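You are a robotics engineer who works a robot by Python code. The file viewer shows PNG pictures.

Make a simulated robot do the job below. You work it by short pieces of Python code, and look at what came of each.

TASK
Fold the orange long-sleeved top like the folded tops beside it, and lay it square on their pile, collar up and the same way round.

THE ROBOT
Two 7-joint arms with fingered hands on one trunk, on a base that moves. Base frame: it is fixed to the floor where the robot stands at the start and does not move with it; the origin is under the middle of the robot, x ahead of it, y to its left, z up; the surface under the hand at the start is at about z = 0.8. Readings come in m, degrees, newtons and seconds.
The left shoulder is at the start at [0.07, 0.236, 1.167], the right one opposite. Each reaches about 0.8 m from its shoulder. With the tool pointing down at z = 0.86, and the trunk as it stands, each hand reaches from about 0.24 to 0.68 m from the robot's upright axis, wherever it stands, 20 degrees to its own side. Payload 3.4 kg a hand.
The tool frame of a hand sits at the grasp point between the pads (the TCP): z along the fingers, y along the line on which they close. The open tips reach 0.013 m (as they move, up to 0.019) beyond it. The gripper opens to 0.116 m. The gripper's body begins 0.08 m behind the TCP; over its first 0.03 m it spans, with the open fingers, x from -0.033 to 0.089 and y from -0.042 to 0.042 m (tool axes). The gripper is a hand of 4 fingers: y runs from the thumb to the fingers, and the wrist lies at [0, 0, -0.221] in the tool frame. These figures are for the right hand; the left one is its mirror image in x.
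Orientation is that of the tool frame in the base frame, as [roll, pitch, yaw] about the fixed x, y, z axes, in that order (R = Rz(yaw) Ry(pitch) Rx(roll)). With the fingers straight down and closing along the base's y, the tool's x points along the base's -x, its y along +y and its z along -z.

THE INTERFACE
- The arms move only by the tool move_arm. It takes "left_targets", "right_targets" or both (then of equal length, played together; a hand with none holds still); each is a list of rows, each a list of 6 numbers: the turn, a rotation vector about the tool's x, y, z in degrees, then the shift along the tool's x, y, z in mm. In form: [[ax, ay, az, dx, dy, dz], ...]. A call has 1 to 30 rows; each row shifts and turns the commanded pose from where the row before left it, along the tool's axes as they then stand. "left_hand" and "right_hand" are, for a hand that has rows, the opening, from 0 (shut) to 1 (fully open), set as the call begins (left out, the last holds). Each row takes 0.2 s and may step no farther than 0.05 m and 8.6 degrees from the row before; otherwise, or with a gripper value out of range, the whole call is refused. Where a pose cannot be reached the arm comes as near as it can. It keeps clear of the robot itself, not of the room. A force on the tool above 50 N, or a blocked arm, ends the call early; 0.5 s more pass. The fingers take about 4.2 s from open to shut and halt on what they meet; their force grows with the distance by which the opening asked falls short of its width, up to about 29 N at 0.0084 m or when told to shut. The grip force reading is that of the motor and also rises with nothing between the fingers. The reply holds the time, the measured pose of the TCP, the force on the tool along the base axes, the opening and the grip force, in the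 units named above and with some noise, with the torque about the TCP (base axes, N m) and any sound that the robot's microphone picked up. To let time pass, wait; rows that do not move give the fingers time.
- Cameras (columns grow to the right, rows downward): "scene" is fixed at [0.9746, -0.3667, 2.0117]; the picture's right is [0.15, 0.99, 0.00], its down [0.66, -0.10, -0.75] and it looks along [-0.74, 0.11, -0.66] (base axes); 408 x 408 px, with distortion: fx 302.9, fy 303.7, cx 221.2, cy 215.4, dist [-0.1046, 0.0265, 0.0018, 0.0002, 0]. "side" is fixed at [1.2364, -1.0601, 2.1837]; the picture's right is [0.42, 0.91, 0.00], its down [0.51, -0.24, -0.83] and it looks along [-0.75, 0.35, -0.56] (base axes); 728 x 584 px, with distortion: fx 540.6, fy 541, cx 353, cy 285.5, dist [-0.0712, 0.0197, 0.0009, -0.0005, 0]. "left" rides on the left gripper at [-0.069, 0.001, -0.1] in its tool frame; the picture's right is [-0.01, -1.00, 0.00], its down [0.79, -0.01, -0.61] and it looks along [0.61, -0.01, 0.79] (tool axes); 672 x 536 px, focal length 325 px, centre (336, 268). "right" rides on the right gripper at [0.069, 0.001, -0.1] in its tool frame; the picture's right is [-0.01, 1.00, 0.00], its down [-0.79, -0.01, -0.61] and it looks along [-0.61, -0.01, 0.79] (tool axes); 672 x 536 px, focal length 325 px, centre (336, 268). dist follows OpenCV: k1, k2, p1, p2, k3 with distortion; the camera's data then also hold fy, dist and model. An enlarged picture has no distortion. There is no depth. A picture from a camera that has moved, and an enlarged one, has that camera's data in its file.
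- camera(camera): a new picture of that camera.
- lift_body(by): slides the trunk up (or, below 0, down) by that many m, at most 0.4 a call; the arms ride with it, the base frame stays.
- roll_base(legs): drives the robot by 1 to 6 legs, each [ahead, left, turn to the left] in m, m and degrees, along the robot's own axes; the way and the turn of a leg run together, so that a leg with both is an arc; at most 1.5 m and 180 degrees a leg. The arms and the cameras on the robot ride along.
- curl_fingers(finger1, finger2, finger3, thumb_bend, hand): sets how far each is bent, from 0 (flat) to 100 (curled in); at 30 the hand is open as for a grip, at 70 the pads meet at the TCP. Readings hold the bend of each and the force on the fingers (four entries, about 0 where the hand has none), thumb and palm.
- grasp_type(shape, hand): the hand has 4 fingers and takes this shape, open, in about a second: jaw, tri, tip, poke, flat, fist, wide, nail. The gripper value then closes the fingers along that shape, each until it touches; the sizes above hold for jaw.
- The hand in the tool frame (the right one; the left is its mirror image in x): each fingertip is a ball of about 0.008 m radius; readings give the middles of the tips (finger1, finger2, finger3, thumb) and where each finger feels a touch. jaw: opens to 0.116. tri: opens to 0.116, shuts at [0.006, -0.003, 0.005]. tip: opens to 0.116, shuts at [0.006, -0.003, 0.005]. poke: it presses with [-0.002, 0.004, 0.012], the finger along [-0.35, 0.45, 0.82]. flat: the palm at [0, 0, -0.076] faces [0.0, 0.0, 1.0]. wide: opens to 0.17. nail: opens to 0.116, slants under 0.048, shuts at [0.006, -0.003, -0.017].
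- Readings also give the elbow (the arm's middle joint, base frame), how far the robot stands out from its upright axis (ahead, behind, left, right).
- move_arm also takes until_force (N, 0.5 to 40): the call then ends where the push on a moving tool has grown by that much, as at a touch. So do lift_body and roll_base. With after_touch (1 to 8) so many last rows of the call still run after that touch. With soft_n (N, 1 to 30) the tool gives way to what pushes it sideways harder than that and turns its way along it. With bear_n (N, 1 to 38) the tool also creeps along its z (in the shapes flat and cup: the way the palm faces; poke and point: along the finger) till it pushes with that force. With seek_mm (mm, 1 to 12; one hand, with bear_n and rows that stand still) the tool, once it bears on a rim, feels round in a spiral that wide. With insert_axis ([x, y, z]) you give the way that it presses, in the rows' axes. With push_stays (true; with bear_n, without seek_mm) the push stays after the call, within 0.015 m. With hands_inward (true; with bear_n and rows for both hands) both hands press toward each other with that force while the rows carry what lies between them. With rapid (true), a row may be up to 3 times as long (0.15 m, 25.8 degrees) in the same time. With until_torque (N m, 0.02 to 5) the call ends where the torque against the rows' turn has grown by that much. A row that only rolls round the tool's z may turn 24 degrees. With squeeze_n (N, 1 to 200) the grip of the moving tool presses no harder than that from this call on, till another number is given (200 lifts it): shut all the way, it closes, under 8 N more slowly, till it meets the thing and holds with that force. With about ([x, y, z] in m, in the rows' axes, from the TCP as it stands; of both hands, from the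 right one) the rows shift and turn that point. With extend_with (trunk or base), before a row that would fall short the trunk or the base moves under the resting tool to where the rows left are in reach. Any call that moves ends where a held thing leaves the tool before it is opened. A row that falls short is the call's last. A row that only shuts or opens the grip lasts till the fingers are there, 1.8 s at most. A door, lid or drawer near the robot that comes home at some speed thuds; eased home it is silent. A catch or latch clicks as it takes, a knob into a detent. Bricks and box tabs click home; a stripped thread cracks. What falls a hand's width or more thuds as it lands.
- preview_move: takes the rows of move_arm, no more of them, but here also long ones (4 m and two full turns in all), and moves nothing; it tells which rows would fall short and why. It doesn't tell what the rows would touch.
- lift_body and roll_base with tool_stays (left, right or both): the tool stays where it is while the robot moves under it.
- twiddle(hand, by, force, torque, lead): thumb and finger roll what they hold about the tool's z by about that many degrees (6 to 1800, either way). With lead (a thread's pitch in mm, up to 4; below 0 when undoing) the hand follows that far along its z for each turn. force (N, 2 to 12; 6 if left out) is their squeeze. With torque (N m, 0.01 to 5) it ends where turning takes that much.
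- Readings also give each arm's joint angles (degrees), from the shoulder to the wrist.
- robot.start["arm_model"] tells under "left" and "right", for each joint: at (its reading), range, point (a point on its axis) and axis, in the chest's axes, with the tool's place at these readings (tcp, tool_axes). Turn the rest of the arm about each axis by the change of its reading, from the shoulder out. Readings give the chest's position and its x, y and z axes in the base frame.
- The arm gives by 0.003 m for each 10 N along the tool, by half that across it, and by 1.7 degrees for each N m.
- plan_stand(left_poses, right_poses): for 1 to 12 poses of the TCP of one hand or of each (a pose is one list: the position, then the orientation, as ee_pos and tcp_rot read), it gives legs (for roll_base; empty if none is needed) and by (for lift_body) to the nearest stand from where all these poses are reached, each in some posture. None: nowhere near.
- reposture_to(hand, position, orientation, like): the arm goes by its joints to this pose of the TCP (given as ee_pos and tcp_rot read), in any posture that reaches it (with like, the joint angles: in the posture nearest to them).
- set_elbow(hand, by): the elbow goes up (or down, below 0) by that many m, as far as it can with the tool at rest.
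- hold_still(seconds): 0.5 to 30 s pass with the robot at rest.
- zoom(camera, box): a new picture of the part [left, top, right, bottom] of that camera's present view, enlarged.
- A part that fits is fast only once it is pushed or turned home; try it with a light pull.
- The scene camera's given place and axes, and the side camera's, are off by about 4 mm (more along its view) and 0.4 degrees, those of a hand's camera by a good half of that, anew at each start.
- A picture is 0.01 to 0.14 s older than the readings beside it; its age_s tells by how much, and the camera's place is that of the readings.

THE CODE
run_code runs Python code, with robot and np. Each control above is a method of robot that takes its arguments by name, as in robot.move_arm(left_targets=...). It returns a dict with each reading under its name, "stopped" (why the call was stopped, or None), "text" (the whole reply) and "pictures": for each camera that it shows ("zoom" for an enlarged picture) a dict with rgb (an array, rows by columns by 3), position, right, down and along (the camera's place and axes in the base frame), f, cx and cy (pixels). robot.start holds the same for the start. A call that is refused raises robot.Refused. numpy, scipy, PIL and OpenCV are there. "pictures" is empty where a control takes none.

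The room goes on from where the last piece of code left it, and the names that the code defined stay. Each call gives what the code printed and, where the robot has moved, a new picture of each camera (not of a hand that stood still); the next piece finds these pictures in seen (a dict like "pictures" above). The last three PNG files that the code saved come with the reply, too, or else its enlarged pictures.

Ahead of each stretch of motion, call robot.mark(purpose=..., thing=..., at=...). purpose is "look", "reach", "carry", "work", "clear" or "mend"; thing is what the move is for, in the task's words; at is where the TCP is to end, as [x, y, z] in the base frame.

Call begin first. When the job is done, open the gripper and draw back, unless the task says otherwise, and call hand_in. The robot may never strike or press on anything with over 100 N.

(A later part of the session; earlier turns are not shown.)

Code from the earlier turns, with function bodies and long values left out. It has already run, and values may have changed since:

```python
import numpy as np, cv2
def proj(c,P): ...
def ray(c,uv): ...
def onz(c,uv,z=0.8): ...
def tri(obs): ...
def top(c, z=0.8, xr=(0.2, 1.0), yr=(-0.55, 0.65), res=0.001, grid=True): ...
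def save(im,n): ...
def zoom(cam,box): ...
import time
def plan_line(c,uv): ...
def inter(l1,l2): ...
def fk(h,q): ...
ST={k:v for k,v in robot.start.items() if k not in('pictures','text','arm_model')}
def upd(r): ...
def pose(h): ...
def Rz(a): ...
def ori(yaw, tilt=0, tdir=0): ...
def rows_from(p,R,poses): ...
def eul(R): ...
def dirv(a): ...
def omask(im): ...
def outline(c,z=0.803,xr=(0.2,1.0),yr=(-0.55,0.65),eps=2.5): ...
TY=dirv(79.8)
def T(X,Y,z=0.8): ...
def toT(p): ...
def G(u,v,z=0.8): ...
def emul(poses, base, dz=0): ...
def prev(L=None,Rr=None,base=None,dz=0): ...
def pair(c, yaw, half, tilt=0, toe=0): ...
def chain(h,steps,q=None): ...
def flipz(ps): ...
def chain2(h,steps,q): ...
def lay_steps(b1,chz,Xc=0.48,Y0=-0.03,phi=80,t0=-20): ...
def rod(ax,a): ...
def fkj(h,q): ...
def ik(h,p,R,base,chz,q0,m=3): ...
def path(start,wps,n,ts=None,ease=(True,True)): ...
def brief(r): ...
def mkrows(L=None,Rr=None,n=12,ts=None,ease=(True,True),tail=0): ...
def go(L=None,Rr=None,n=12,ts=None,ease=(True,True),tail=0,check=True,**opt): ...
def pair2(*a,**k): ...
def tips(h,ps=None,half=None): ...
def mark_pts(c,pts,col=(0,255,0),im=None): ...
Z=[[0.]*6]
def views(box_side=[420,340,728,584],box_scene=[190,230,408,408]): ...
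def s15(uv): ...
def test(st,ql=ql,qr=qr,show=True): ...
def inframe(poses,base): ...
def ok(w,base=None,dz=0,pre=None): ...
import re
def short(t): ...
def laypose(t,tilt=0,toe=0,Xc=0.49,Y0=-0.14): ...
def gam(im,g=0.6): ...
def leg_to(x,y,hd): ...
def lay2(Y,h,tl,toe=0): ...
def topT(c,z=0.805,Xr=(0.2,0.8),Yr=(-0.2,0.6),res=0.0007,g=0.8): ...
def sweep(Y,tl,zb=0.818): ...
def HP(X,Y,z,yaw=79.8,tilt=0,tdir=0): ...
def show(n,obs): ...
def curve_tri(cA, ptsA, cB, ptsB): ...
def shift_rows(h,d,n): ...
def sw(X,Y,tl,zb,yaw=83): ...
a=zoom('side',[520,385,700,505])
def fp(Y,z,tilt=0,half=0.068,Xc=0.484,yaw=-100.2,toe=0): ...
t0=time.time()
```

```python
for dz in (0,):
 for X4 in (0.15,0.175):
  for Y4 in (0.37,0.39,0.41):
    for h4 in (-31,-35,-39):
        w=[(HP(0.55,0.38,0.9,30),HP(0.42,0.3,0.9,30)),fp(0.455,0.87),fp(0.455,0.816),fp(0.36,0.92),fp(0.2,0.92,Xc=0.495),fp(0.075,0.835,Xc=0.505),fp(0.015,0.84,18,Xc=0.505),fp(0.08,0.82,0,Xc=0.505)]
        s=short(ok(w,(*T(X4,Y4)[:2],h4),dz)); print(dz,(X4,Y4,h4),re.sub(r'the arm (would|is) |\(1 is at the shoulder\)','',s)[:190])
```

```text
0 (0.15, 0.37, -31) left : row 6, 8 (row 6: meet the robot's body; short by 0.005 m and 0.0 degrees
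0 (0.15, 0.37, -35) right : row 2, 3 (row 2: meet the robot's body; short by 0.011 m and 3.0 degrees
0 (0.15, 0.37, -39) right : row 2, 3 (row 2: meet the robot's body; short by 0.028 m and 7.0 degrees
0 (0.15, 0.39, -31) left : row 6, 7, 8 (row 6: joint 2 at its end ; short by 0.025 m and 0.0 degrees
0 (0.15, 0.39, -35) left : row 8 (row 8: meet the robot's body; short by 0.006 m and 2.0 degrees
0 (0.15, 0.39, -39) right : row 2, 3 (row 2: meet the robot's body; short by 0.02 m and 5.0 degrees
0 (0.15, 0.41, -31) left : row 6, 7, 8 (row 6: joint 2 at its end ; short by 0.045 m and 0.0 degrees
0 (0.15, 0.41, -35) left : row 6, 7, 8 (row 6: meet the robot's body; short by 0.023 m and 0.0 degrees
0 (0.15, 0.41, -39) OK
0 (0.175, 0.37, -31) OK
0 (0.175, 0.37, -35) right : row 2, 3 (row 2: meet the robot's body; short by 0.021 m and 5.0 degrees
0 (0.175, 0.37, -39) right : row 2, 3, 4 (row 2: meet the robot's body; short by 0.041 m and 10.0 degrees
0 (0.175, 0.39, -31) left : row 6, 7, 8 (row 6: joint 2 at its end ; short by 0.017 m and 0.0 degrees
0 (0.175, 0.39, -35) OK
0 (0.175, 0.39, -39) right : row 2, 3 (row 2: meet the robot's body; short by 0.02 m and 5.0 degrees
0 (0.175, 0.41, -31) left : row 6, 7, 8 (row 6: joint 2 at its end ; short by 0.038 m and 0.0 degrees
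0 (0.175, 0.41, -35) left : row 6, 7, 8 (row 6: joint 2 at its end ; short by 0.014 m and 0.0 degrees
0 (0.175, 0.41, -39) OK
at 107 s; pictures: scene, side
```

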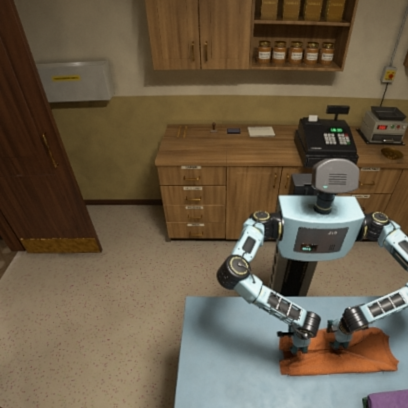

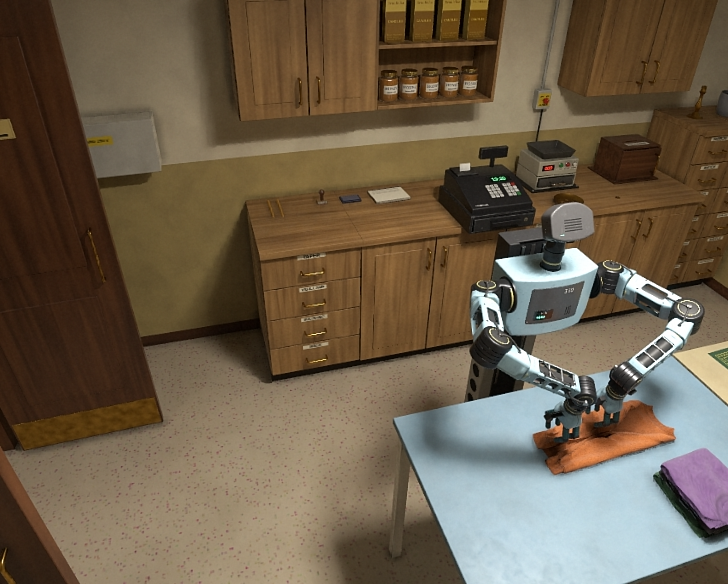

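```python
robot.mark(purpose='reach',thing='shoulders of the orange top',at=[float(x) for x in T(0.484,0.455,0.816)])
S4=(*T(0.175,0.398)[:2],-35)
r=upd(robot.roll_base(legs=[leg_to(*S4)])); brief(r)
print(toT(np.array(ST['robot x, y, heading'])),[toT(pose(h)[0]).round(3) for h in('left','right')])
gl,gr=fp(0.452,0.868)
r=go([HP(0.56,0.39,0.885,25),gl],[HP(0.435,0.29,0.885,25),gr],n=16,left_hand=0.32,right_hand=0.32)
if r:
    ims=[]
    for h in('left','right'):
        cam=robot.camera(camera=h)['pictures'][h]
        t=tips(h); t[:,2]=0.806; ims.append(mark_pts(cam,t,im=gam(cam['rgb'],0.75)))
    save(np.hstack(ims),'a1.png')
    a=zoom('side',[520,385,700,505]); save(gam(a['rgb'],0.7),'a2.png'); save(topT(a,z=0.81,Xr=(0.3,0.75),Yr=(-0.05,0.6),res=0.0006),'a3.png')
```

```text
t 108.8 stopped: None
l [0.5925, 0.1975, 0.8692] [167.8, -0.3, -121.5] F [-0.5, -0.1, 0.4] w 0.033 gf 0.0 ff [0.0, 0.1, 0.1, 0.0, 0.1, 0.1] q [91.6, 27.2, -108.3, 102.5, -80.2, 75.1, 74.8]
r [0.5162, 0.0553, 0.8701] [168.0, 0.0, -121.8] F [-0.6, -0.5, -0.5] w 0.033 gf 0.0 ff [0.0, 0.0, 0.0, 0.0, 0.1, 0.0] q [98.9, 29.7, -116.9, 101.9, 104.9, -71.5, -117.1]
base [0.2414, 0.3634, -34.3] chest z 1.1811
[0.17323223 0.40040494] [array([0.548, 0.299]), array([0.498, 0.146])]
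t 113.3 stopped: None
l [0.6227, 0.3466, 0.8685] [-180.0, -0.1, 169.7] F [0.0, 0.2, 0.0] w 0.037 gf 0.0 ff [0.0, 0.0, 0.1, 0.0, 0.0, 0.0] q [98.8, 62.6, -120.5, 135.8, -104.0, 71.5, 8.5]
r [0.4886, 0.3709, 0.8686] [179.9, 0.0, 170.0] F [-0.1, -0.6, -0.2] w 0.0373 gf 0.1 ff [0.1, 0.0, 0.1, 0.0, 0.0, 0.1] q [92.4, -19.7, -107.7, 101.0, 88.5, -71.4, 6.2]
base [0.2414, 0.3635, -34.3] chest z 1.1862
at 113 s; pictures: scene, right, left, side, a1.png, a2.png, a3.png
```

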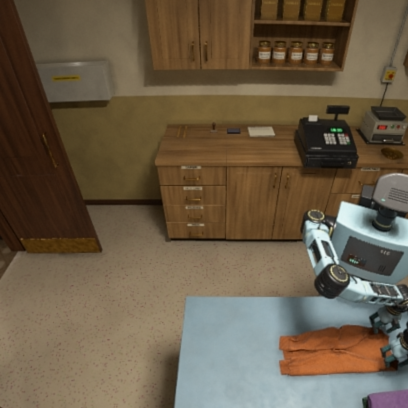

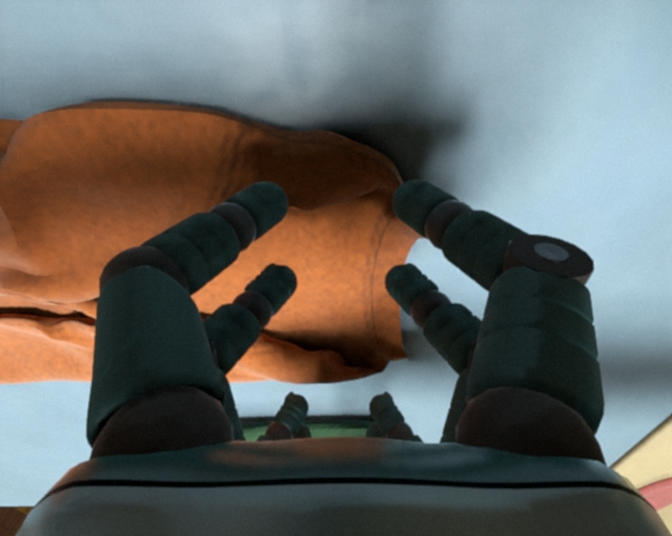

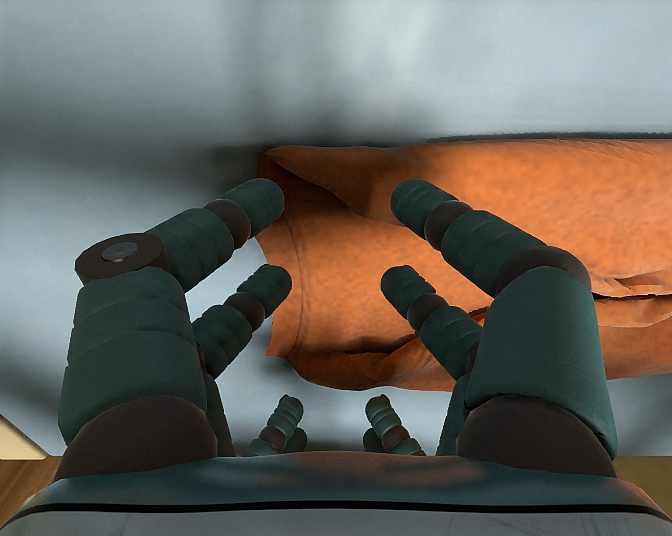

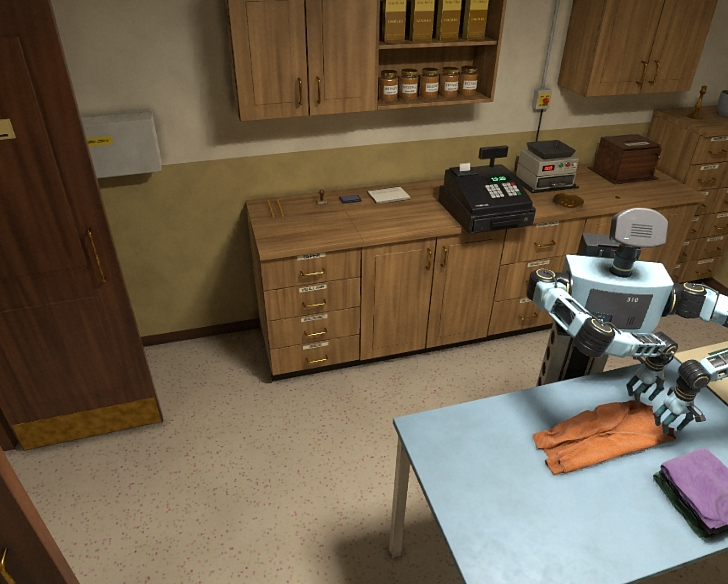

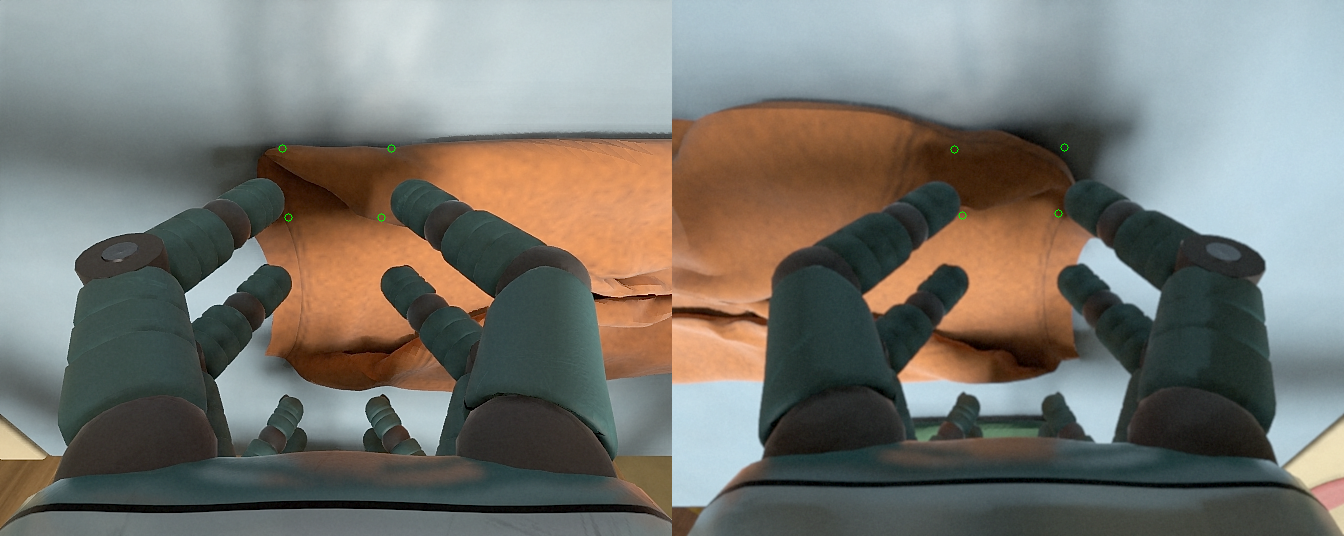

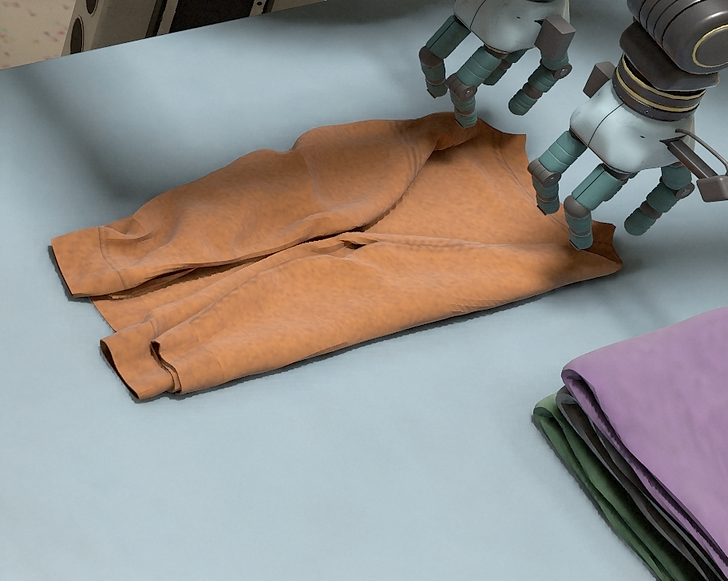

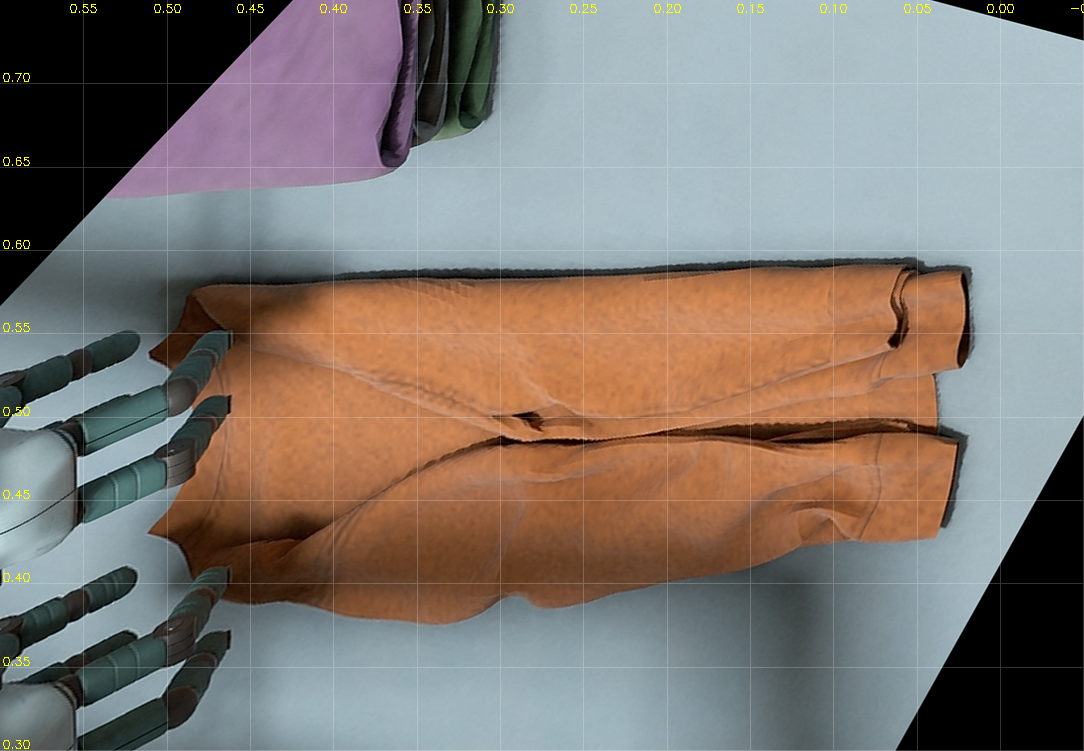

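```python
gl,gr=fp(0.454,0.8185,half=0.0635,Xc=0.4835)
r=go([gl],[gr],n=5)
if r:
    r=upd(robot.move_arm(left_targets=Z*4,right_targets=Z*4,bear_n=7)); brief(r)
    r=upd(robot.move_arm(left_targets=shift_rows('left',-0.010*TY,7)+Z,right_targets=shift_rows('right',-0.010*TY,7)+Z,bear_n=7,left_hand=0,right_hand=0)); brief(r)
    a=zoom('side',[580,370,720,480]); save(gam(a['rgb'],0.7),'a1.png')
```

```text
t 115.0 stopped: None
l [0.6185, 0.3502, 0.8188] [-180.0, -0.1, 169.8] F [0.7, -0.2, 0.7] w 0.037 gf 0.0 ff [0.0, 0.0, 0.0, 0.0, 0.1, 0.0] q [92.3, 59.6, -124.5, 132.1, -112.4, 65.6, 11.2]
r [0.4939, 0.3721, 0.8184] [180.0, -0.1, 169.9] F [0.0, 0.1, 0.6] w 0.0373 gf 0.1 ff [0.0, 0.0, 0.1, 0.1, 0.0, 0.0] q [75.5, -18.0, -108.9, 95.3, 74.5, -77.4, 3.0]
base [0.2414, 0.3635, -34.3] chest z 1.1862
t 116.4 stopped: None
l [0.6181, 0.3499, 0.817] [-179.6, 0.2, 169.7] F [0.5, -0.2, 7.3] w 0.036 gf 0.0 ff [0.0, 0.1, 0.0, 0.0, 0.0, 0.1] q [91.9, 59.7, -124.7, 132.1, -113.2, 65.1, 11.3]
r [0.4939, 0.3724, 0.8161] [-179.8, -0.1, 170.0] F [1.3, -0.7, 5.5] w 0.037 gf 0.0 ff [0.0, 0.0, 0.0, 0.1, 0.1, 0.0] q [75.2, -18.3, -109.2, 94.6, 74.4, -77.3, 2.6]
base [0.2414, 0.3635, -34.3] chest z 1.1863
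t 118.7 stopped: None
l [0.6167, 0.3405, 0.8169] [180.0, -0.1, 169.7] F [3.0, -1.9, 5.7] w 0.0083 gf 29.1 ff [0.0, 0.0, 0.1, 0.0, 0.0, 0.1] q [91.4, 57.0, -123.5, 130.6, -111.8, 65.5, 12.2]
r [0.4918, 0.3629, 0.8169] [-179.9, 0.1, 169.5] F [0.3, 0.5, 7.5] w 0.0 gf 28.8 ff [0.0, 0.0, 0.0, 0.1, 0.0, 0.1] q [75.7, -16.2, -109.2, 97.0, 73.9, -77.1, 3.4]
base [0.2414, 0.3635, -34.3] chest z 1.1863
at 119 s; pictures: scene, right, left, side, a1.png
```

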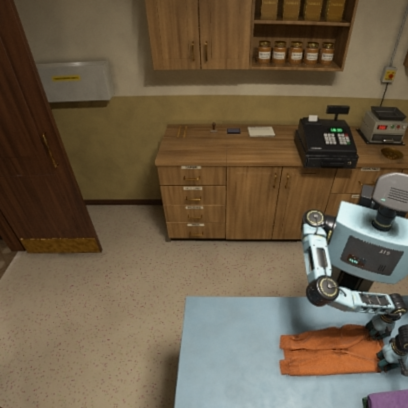

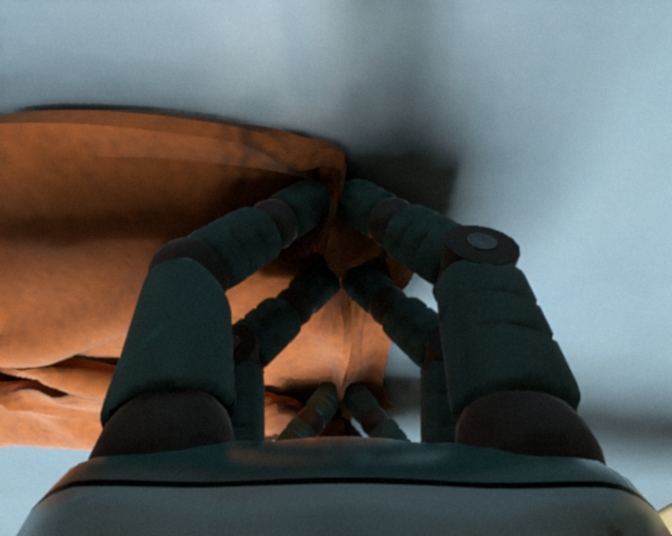

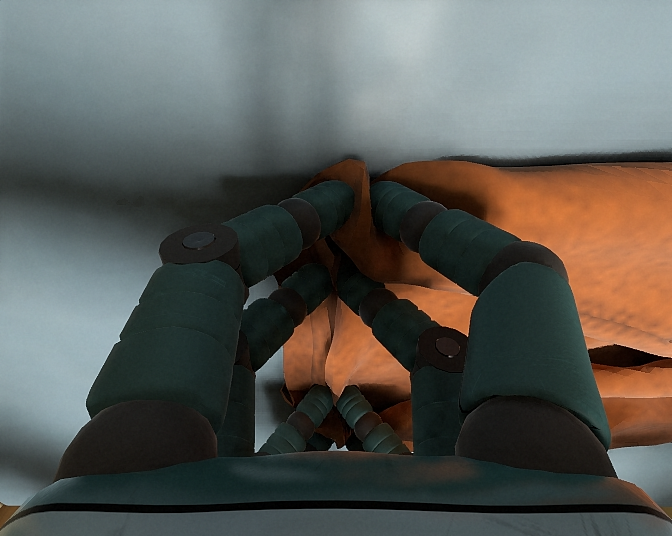

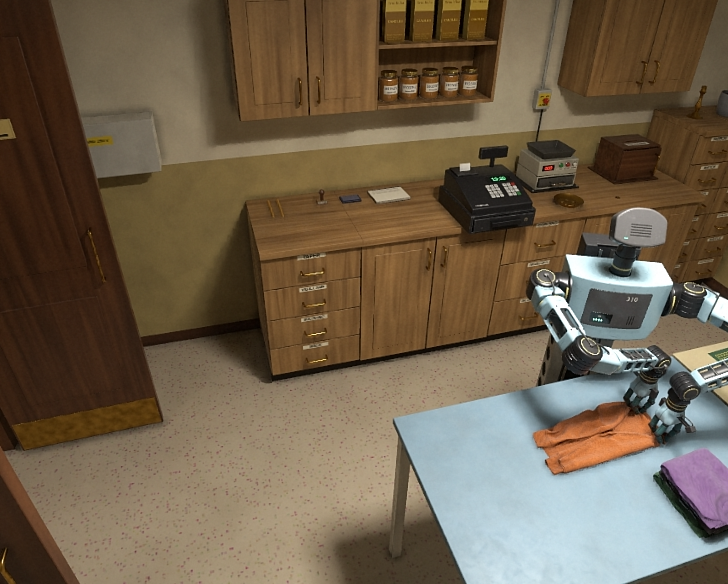

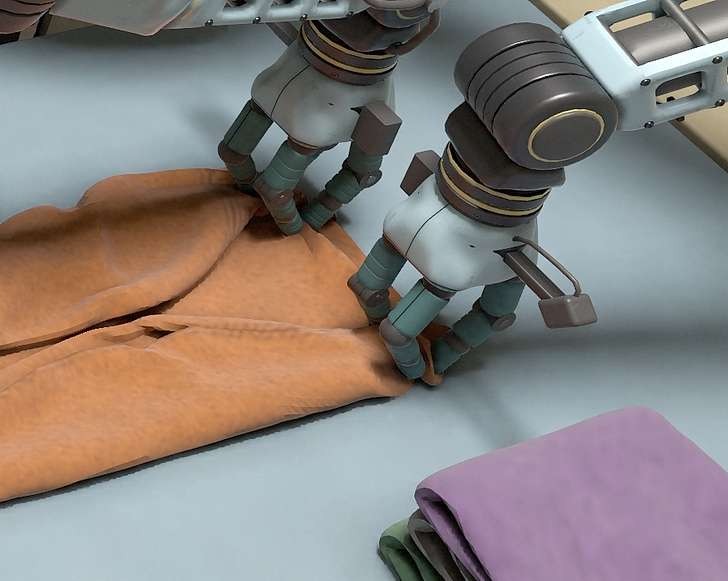

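```python
robot.mark(purpose='work',thing='orange top: fold the collar half onto the hem',at=[float(x) for x in T(0.493,0.097,0.84)])
hf=0.0635
w=[fp(0.436,0.85,0,hf,0.4835),fp(0.395,0.915,0,hf,0.484),fp(0.33,0.965,0,hf,0.486),fp(0.26,0.978,0,hf,0.487,-99.5)]
r=go([x[0] for x in w],[x[1] for x in w],n=15)
a=zoom('side',[520,340,700,505]); save(gam(a['rgb'],0.7),'a1.png')
b=zoom('scene',[268,280,408,408]); save(cv2.resize(gam(b['rgb'],0.7),None,fx=1.5,fy=1.5,interpolation=cv2.INTER_CUBIC),'a2.png')
```

```text
t 122.7 stopped: None
l [0.5874, 0.1586, 0.9756] [-180.0, 0.4, 170.5] F [0.2, -0.1, -0.2] w 0.0083 gf 28.7 ff [0.0, 0.0, 0.0, 0.0, 0.0, 0.0] q [103.2, 23.6, -101.1, 107.6, -80.6, 81.1, 17.0]
r [0.4631, 0.1792, 0.9751] [179.8, 0.0, 170.6] F [0.3, 0.3, -0.8] w 0.0 gf 29.2 ff [0.0, 0.0, 0.1, 0.0, 0.1, 0.0] q [90.0, 25.6, -87.8, 129.6, 91.3, -91.5, -11.0]
base [0.2414, 0.3635, -34.3] chest z 1.1865
at 123 s; pictures: scene, right, left, side, a1.png, a2.png
```

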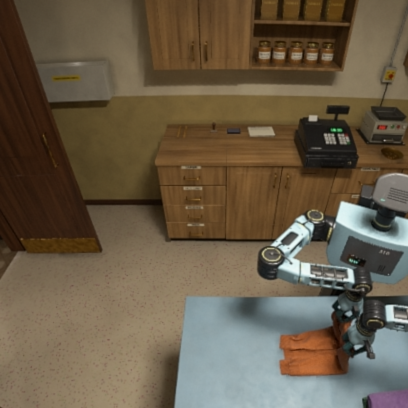

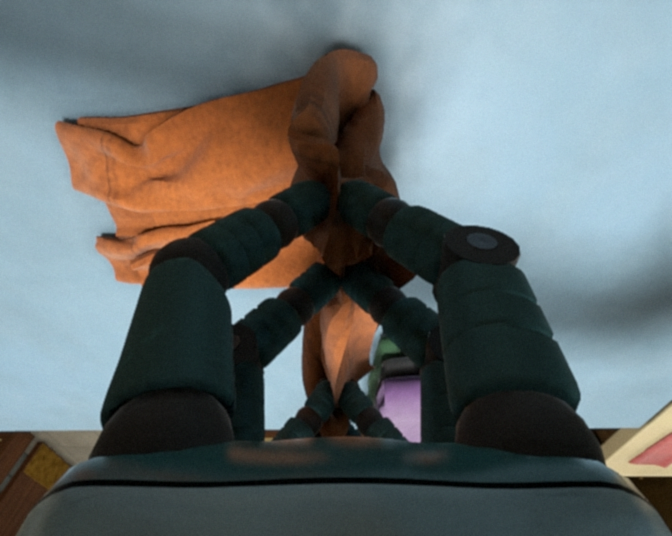

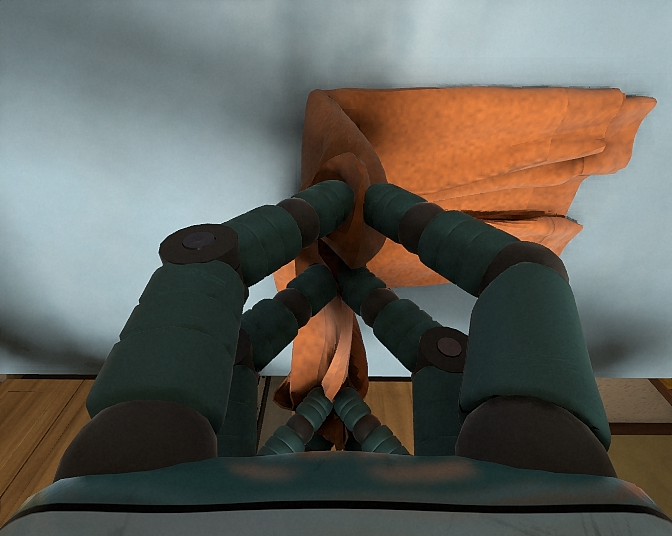

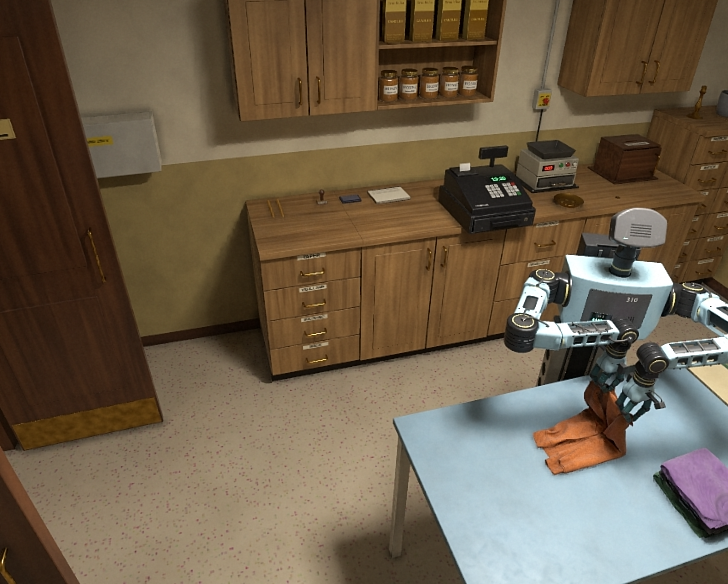

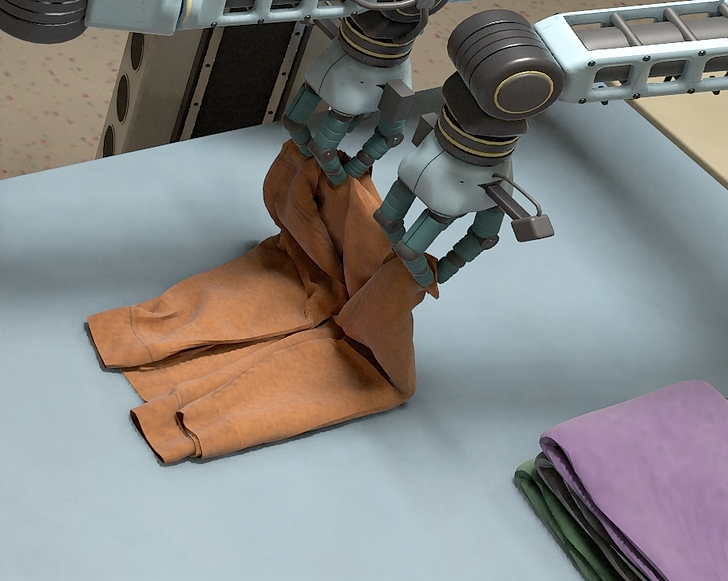

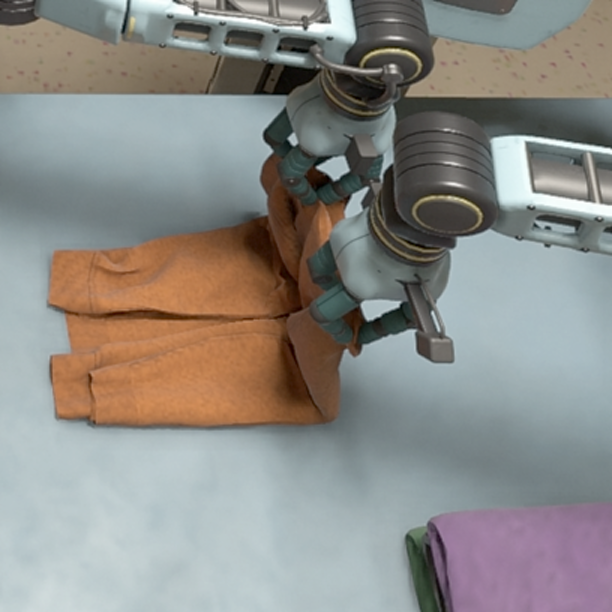

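```python
w=[fp(0.19,0.955,0,hf,0.49,-99),fp(0.13,0.905,0,hf,0.493,-98.7),fp(0.10,0.848,0,hf,0.495,-98.5)]
r=go([x[0] for x in w],[x[1] for x in w],n=13)
if r:
    a=zoom('side',[510,380,670,500]); save(gam(a['rgb'],0.7),'a1.png'); save(topT(a,z=0.82,Xr=(0.3,0.7),Yr=(-0.05,0.4),res=0.0005),'a3.png')
    b=zoom('scene',[260,300,368,408]); save(cv2.resize(gam(b['rgb'],0.7),None,fx=1.5,fy=1.5,interpolation=cv2.INTER_CUBIC),'a2.png')
```

```text
t 126.5 stopped: None
l [0.5668, 0.0014, 0.847] [-179.9, -0.1, 171.6] F [9.4, 13.0, 4.6] w 0.0083 gf 29.1 ff [0.1, 0.0, 0.0, 0.0, 0.1, 0.0] q [83.7, -13.9, -106.8, 52.1, -85.4, 73.9, 2.3]
r [0.442, 0.0198, 0.8489] [179.9, -0.2, 171.6] F [0.4, 0.2, 0.6] w 0.0 gf 29.0 ff [0.1, 0.1, 0.0, 0.1, 0.1, 0.0] q [77.6, 54.7, -100.1, 125.3, 72.2, -78.1, -42.9]
base [0.2414, 0.3635, -34.3] chest z 1.1869
at 127 s; pictures: scene, right, left, side, a1.png, a3.png, a2.png
```

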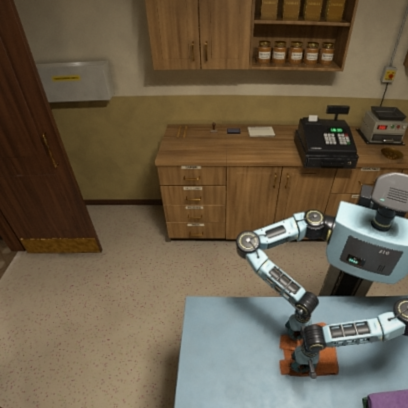

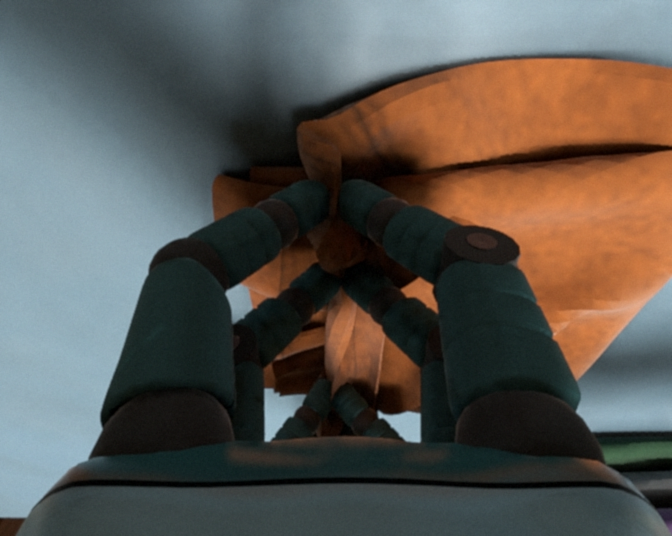

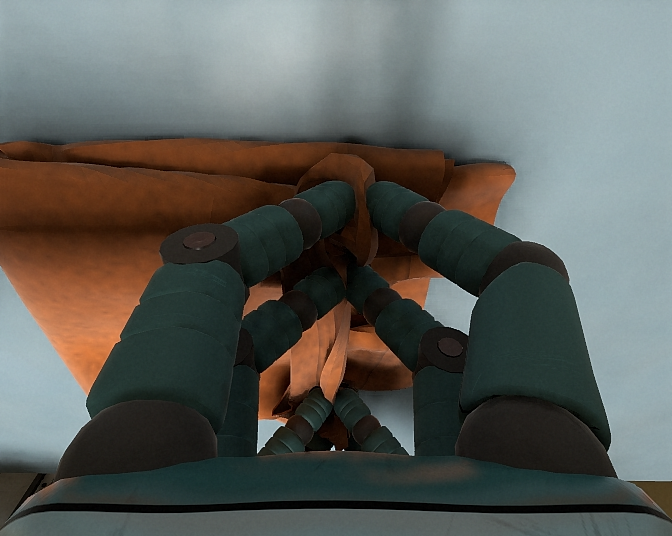

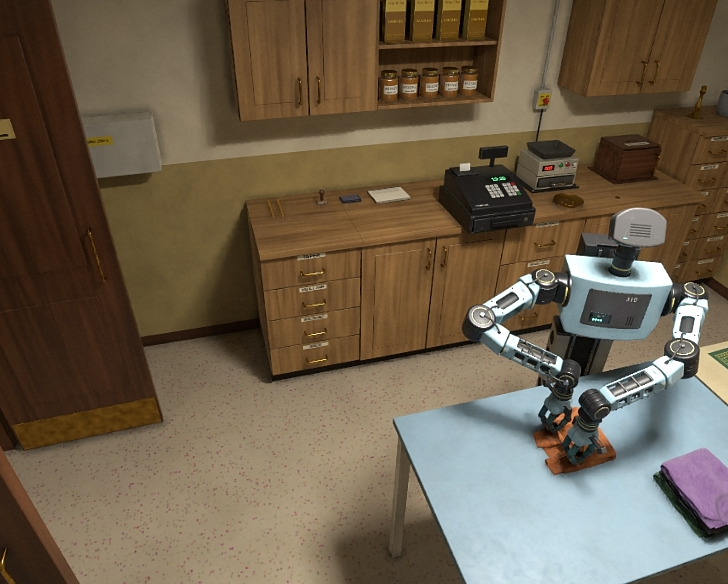

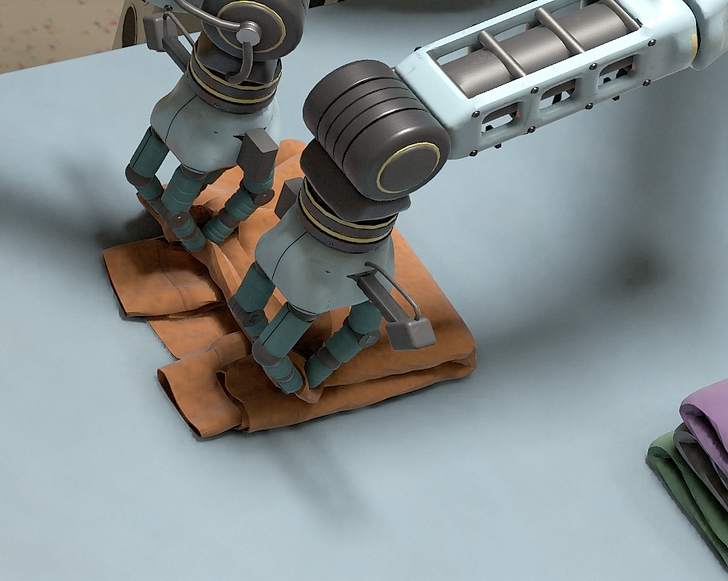

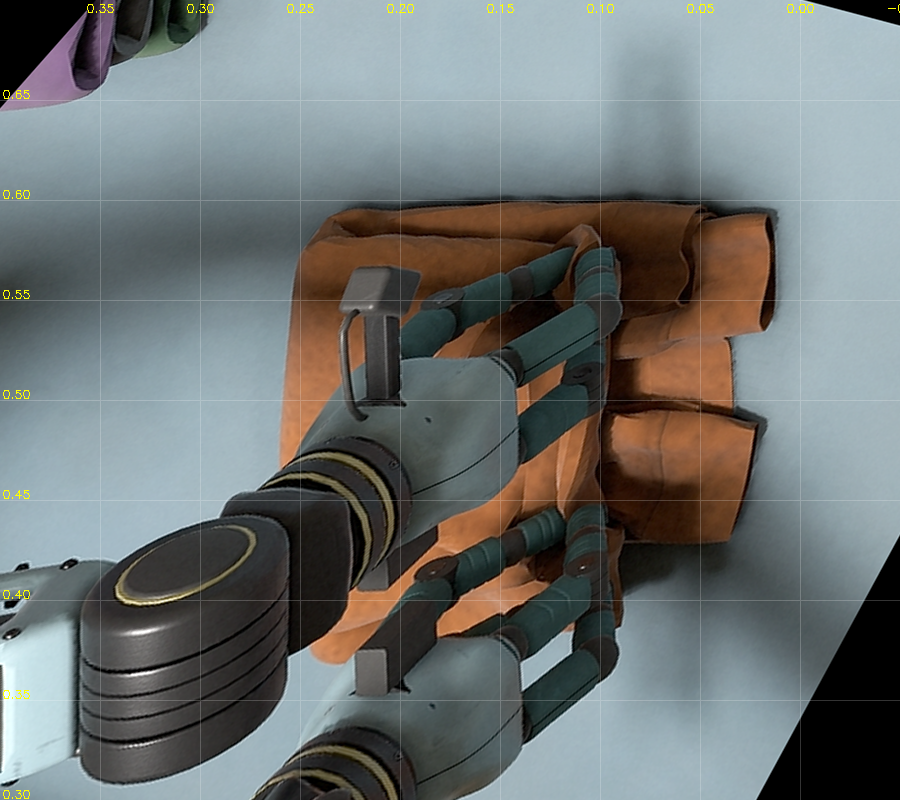

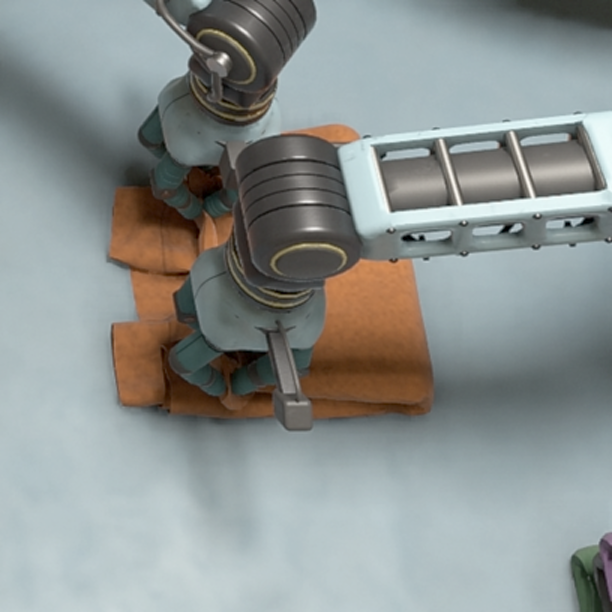

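```python
r=upd(robot.hold_still(seconds=0.5)); print(r['text'])
cl=robot.camera(camera='left')['pictures']['left']; cr=robot.camera(camera='right')['pictures']['right']
save(np.hstack([topT(cl,z=0.822,Xr=(0.33,0.63),Yr=(-0.02,0.3),res=0.0005),topT(cr,z=0.822,Xr=(0.33,0.63),Yr=(-0.02,0.3),res=0.0005)]),'a1.png')
a=zoom('side',[520,250,728,480]); save(gam(a['rgb'],0.7),'a2.png')
```

```text
time: 130.6
left_ee_pos: [0.5678, 0.0016, 0.8473]
left_tcp_rot: [-179.9, -0.2, 171.6]
left_wrist_force: [-0.5, 0.4, 0.5]
left_mean force: [-0.42, 0.44, 0.47]
left_torque: [-0.06, 0.02, -0.01]
left_grip_width: 0.0086
left_grip_force: 29.3
left_shape: jaw
left_bend: [74.0, 73.0, 69.0, 62.0]
left_finger forces: [0.0, 0.0, 0.1, 0.0, 0.0, 0.0]
left_fingertips: [[-0.019, 0.001, 0.0025], [0.0187, 0.0022, 0.0028], [0.0195, -0.009, 0.0066], [-0.0192, -0.0156, 0.0032]]
left_joint angles: [83.8, -13.8, -106.8, 52.3, -85.4, 74.0, 2.3]
left_elbow: [0.593, 0.298, 1.151]
right_ee_pos: [0.4418, 0.0198, 0.8486]
right_tcp_rot: [179.9, -0.2, 171.6]
right_wrist_force: [0.6, 0.3, 0.0]
right_mean force: [0.6, 0.32, 0.0]
right_torque: [-0.02, -0.01, -0.02]
right_grip_width: 0.0
right_grip_force: 29.2
right_shape: jaw
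right_bend: [71.0, 70.0, 70.0, 68.0]
right_finger forces: [0.0, 0.0, 0.1, 0.1, 0.1, 0.0]
right_fingertips: [[0.0195, 0.0046, 0.005], [-0.0191, 0.0076, 0.0053], [-0.019, -0.0069, 0.0056], [0.0181, -0.0109, 0.0034]]
right_joint angles: [77.6, 54.8, -100.1, 125.4, 72.2, -78.1, -42.8]
right_elbow: [0.194, -0.141, 1.143]
trunk travel left (down, up): [-0.693, 0.247]
robot x, y, heading: [0.2414, 0.3635, -34.3]
stands out: [0.56, 0.26, 0.3, 0.51]
chest position: [0.2436, 0.3598, 1.1869]
chest axes: [[0.8252, -0.5648, -0.0028], [0.5648, 0.8252, 0.0013], [0.0015, -0.0027, 1.0]]
at 131 s; pictures: scene, side, a1.png, a2.png
```

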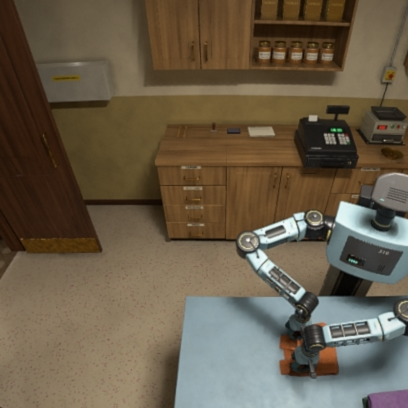

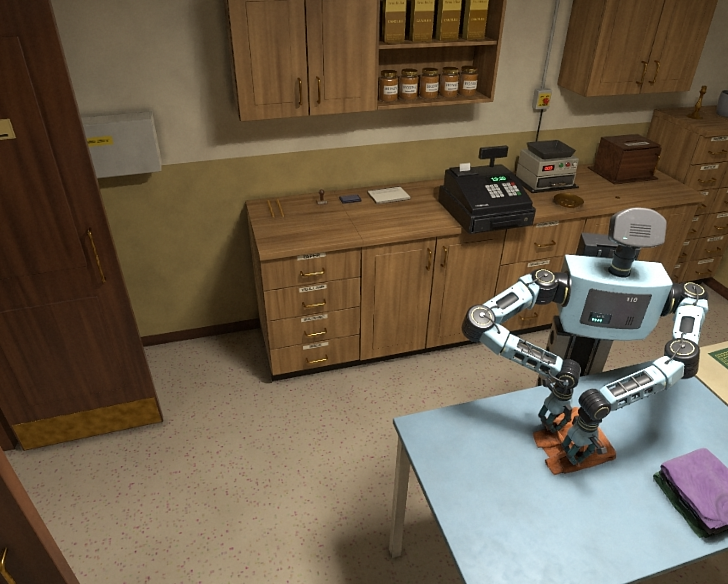

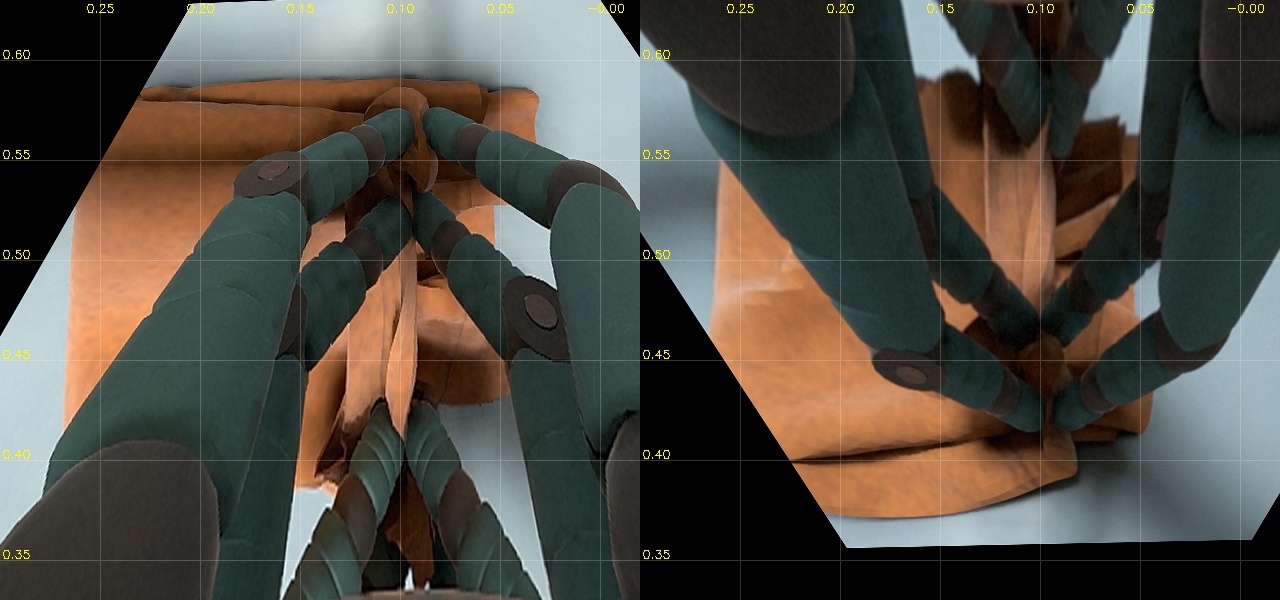

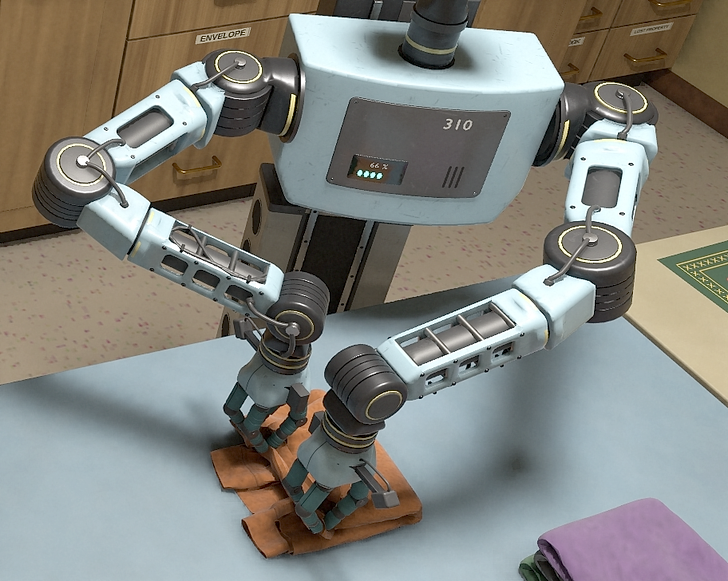

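```python
w=[fp(0.086,0.855,2,hf,0.499,-98),fp(0.074,0.842,5,hf,0.501,-98)]
wb=[fp(0.066,0.842,6,hf,0.501,-98),fp(0.03,0.84,14,hf,0.502,-98),fp(-0.008,0.84,22,hf,0.503,-98)]
print(short(ok(w+wb)))
r=go([x[0] for x in w],[x[1] for x in w],n=6)
if r:
    robot.mark(purpose='clear',thing='shoulders of the orange top',at=[float(x) for x in T(0.501,0.064,0.842)])
    r=go([wb[0][0]],[wb[0][1]],n=7,left_hand=0.32,right_hand=0.32)
    a=zoom('side',[510,380,670,500]); save(gam(a['rgb'],0.7),'a1.png')
```

```text
left : row 5 (row 5: the arm would meet the robot's body; short by 0.019 m and 4.0 degrees
t 133.0 stopped: None
l [0.5697, -0.0243, 0.8423] [-175.2, 0.0, 172.0] F [-0.7, 1.1, 0.1] w 0.0086 gf 28.6 ff [0.0, 0.2, 0.1, 0.0, 0.1, 0.0] q [81.8, -16.4, -106.1, 46.3, -86.2, 69.7, -0.4]
r [0.4433, -0.0067, 0.8421] [-174.9, 0.1, 171.9] F [0.8, 0.3, 0.1] w 0.0 gf 29.0 ff [0.0, 0.0, 0.0, 0.1, 0.1, 0.1] q [77.8, 54.5, -101.3, 123.6, 68.1, -80.1, -43.6]
base [0.2414, 0.3635, -34.3] chest z 1.1869
t 135.3 stopped: None
l [0.5675, -0.0325, 0.8417] [-174.2, -0.1, 172.0] F [0.2, 0.5, 0.2] w 0.0383 gf 0.0 ff [0.0, 0.0, 0.0, 0.1, 0.1, 0.1] q [81.2, -17.9, -105.8, 43.6, -86.2, 69.0, -1.4]
r [0.4421, -0.015, 0.8417] [-174.2, 0.1, 171.9] F [0.1, 0.4, -0.3] w 0.038 gf 0.0 ff [0.0, 0.1, 0.0, 0.0, 0.0, 0.0] q [78.0, 55.2, -101.5, 123.2, 67.7, -80.4, -44.5]
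base [0.2414, 0.3635, -34.3] chest z 1.1869
at 135 s; pictures: scene, right, left, side, a1.png
```

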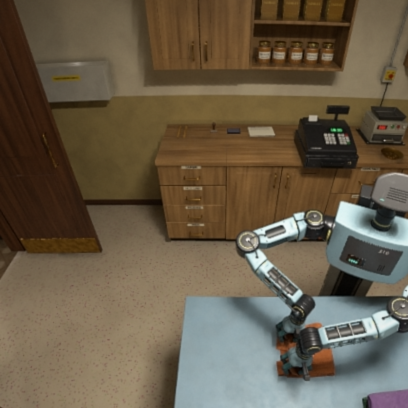

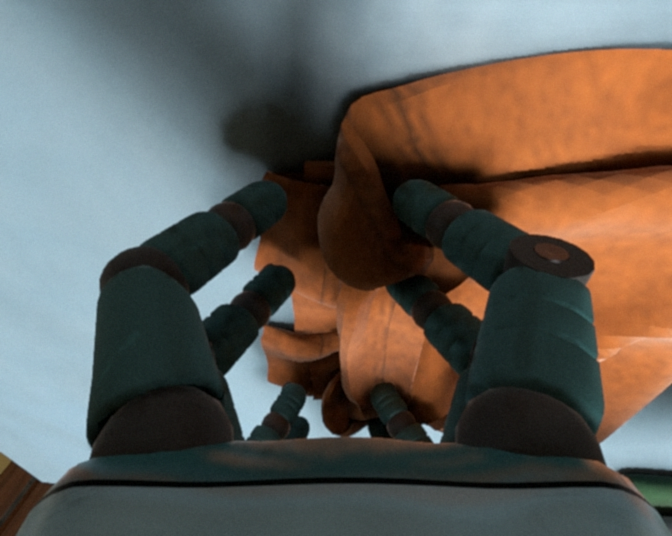

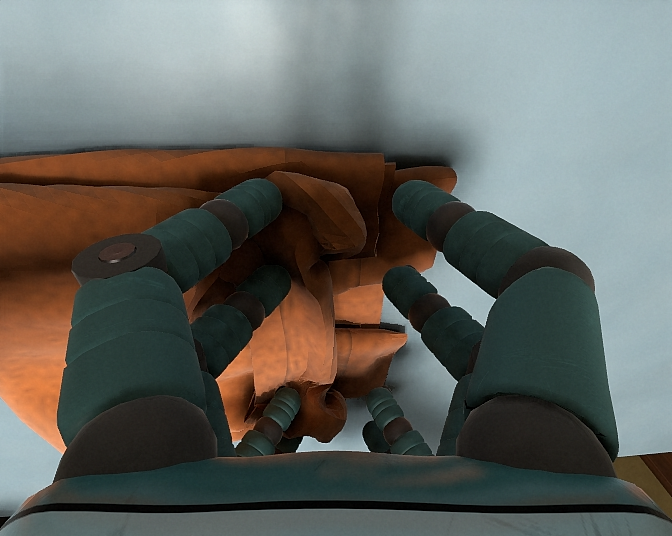

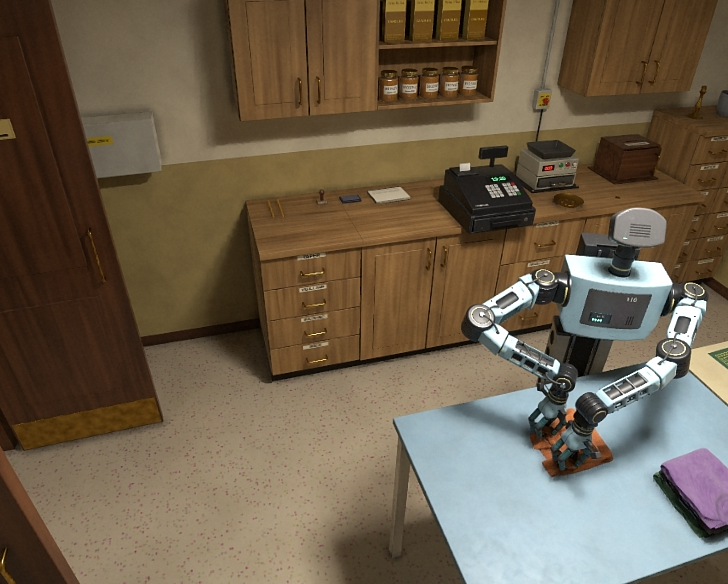

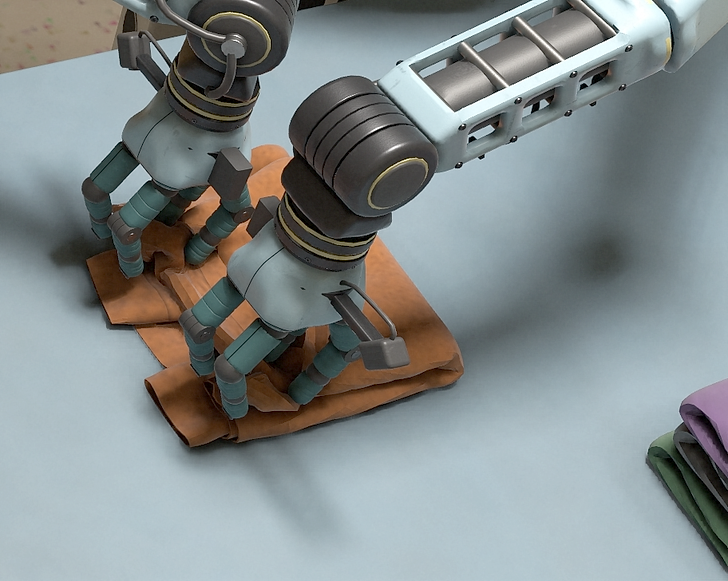

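```python
def br(Y,tl,zb,Xc=0.502): return fp(Y,zb+0.005+0.027*np.sin(np.radians(tl)),tl,hf,Xc,-98)
w=[br(0.04,13,0.829),br(0.012,20,0.8265),br(-0.012,27,0.826)]
print(short(ok(w)))
robot.mark(purpose='work',thing='collar of the orange top: brush it flat',at=[float(x) for x in T(0.502,-0.012,0.843)])
r=go([x[0] for x in w],[x[1] for x in w],n=11)
if r:
    a=zoom('side',[500,380,660,500]); save(gam(a['rgb'],0.7),'a1.png'); save(topT(a,z=0.82,Xr=(0.3,0.7),Yr=(-0.08,0.37),res=0.0005),'a3.png')
```

```text
OK
t 138.0 stopped: None
l [0.5555, -0.11, 0.8441] [-152.7, 0.0, 171.9] F [0.7, 0.3, -1.6] w 0.0386 gf 0.1 ff [0.0, 0.0, 0.1, 0.0, 0.0, 0.1] q [76.8, -18.6, -103.2, 41.0, -90.2, 47.4, -3.1]
r [0.4306, -0.0916, 0.8433] [-152.6, 0.0, 172.2] F [-0.9, 0.1, -0.5] w 0.038 gf 0.1 ff [0.0, 0.0, 0.0, 0.0, 0.1, 0.0] q [81.8, 53.0, -109.6, 121.5, 52.5, -91.1, -41.0]
base [0.2414, 0.3635, -34.3] chest z 1.1861
at 138 s; pictures: scene, right, left, side, a1.png, a3.png
```

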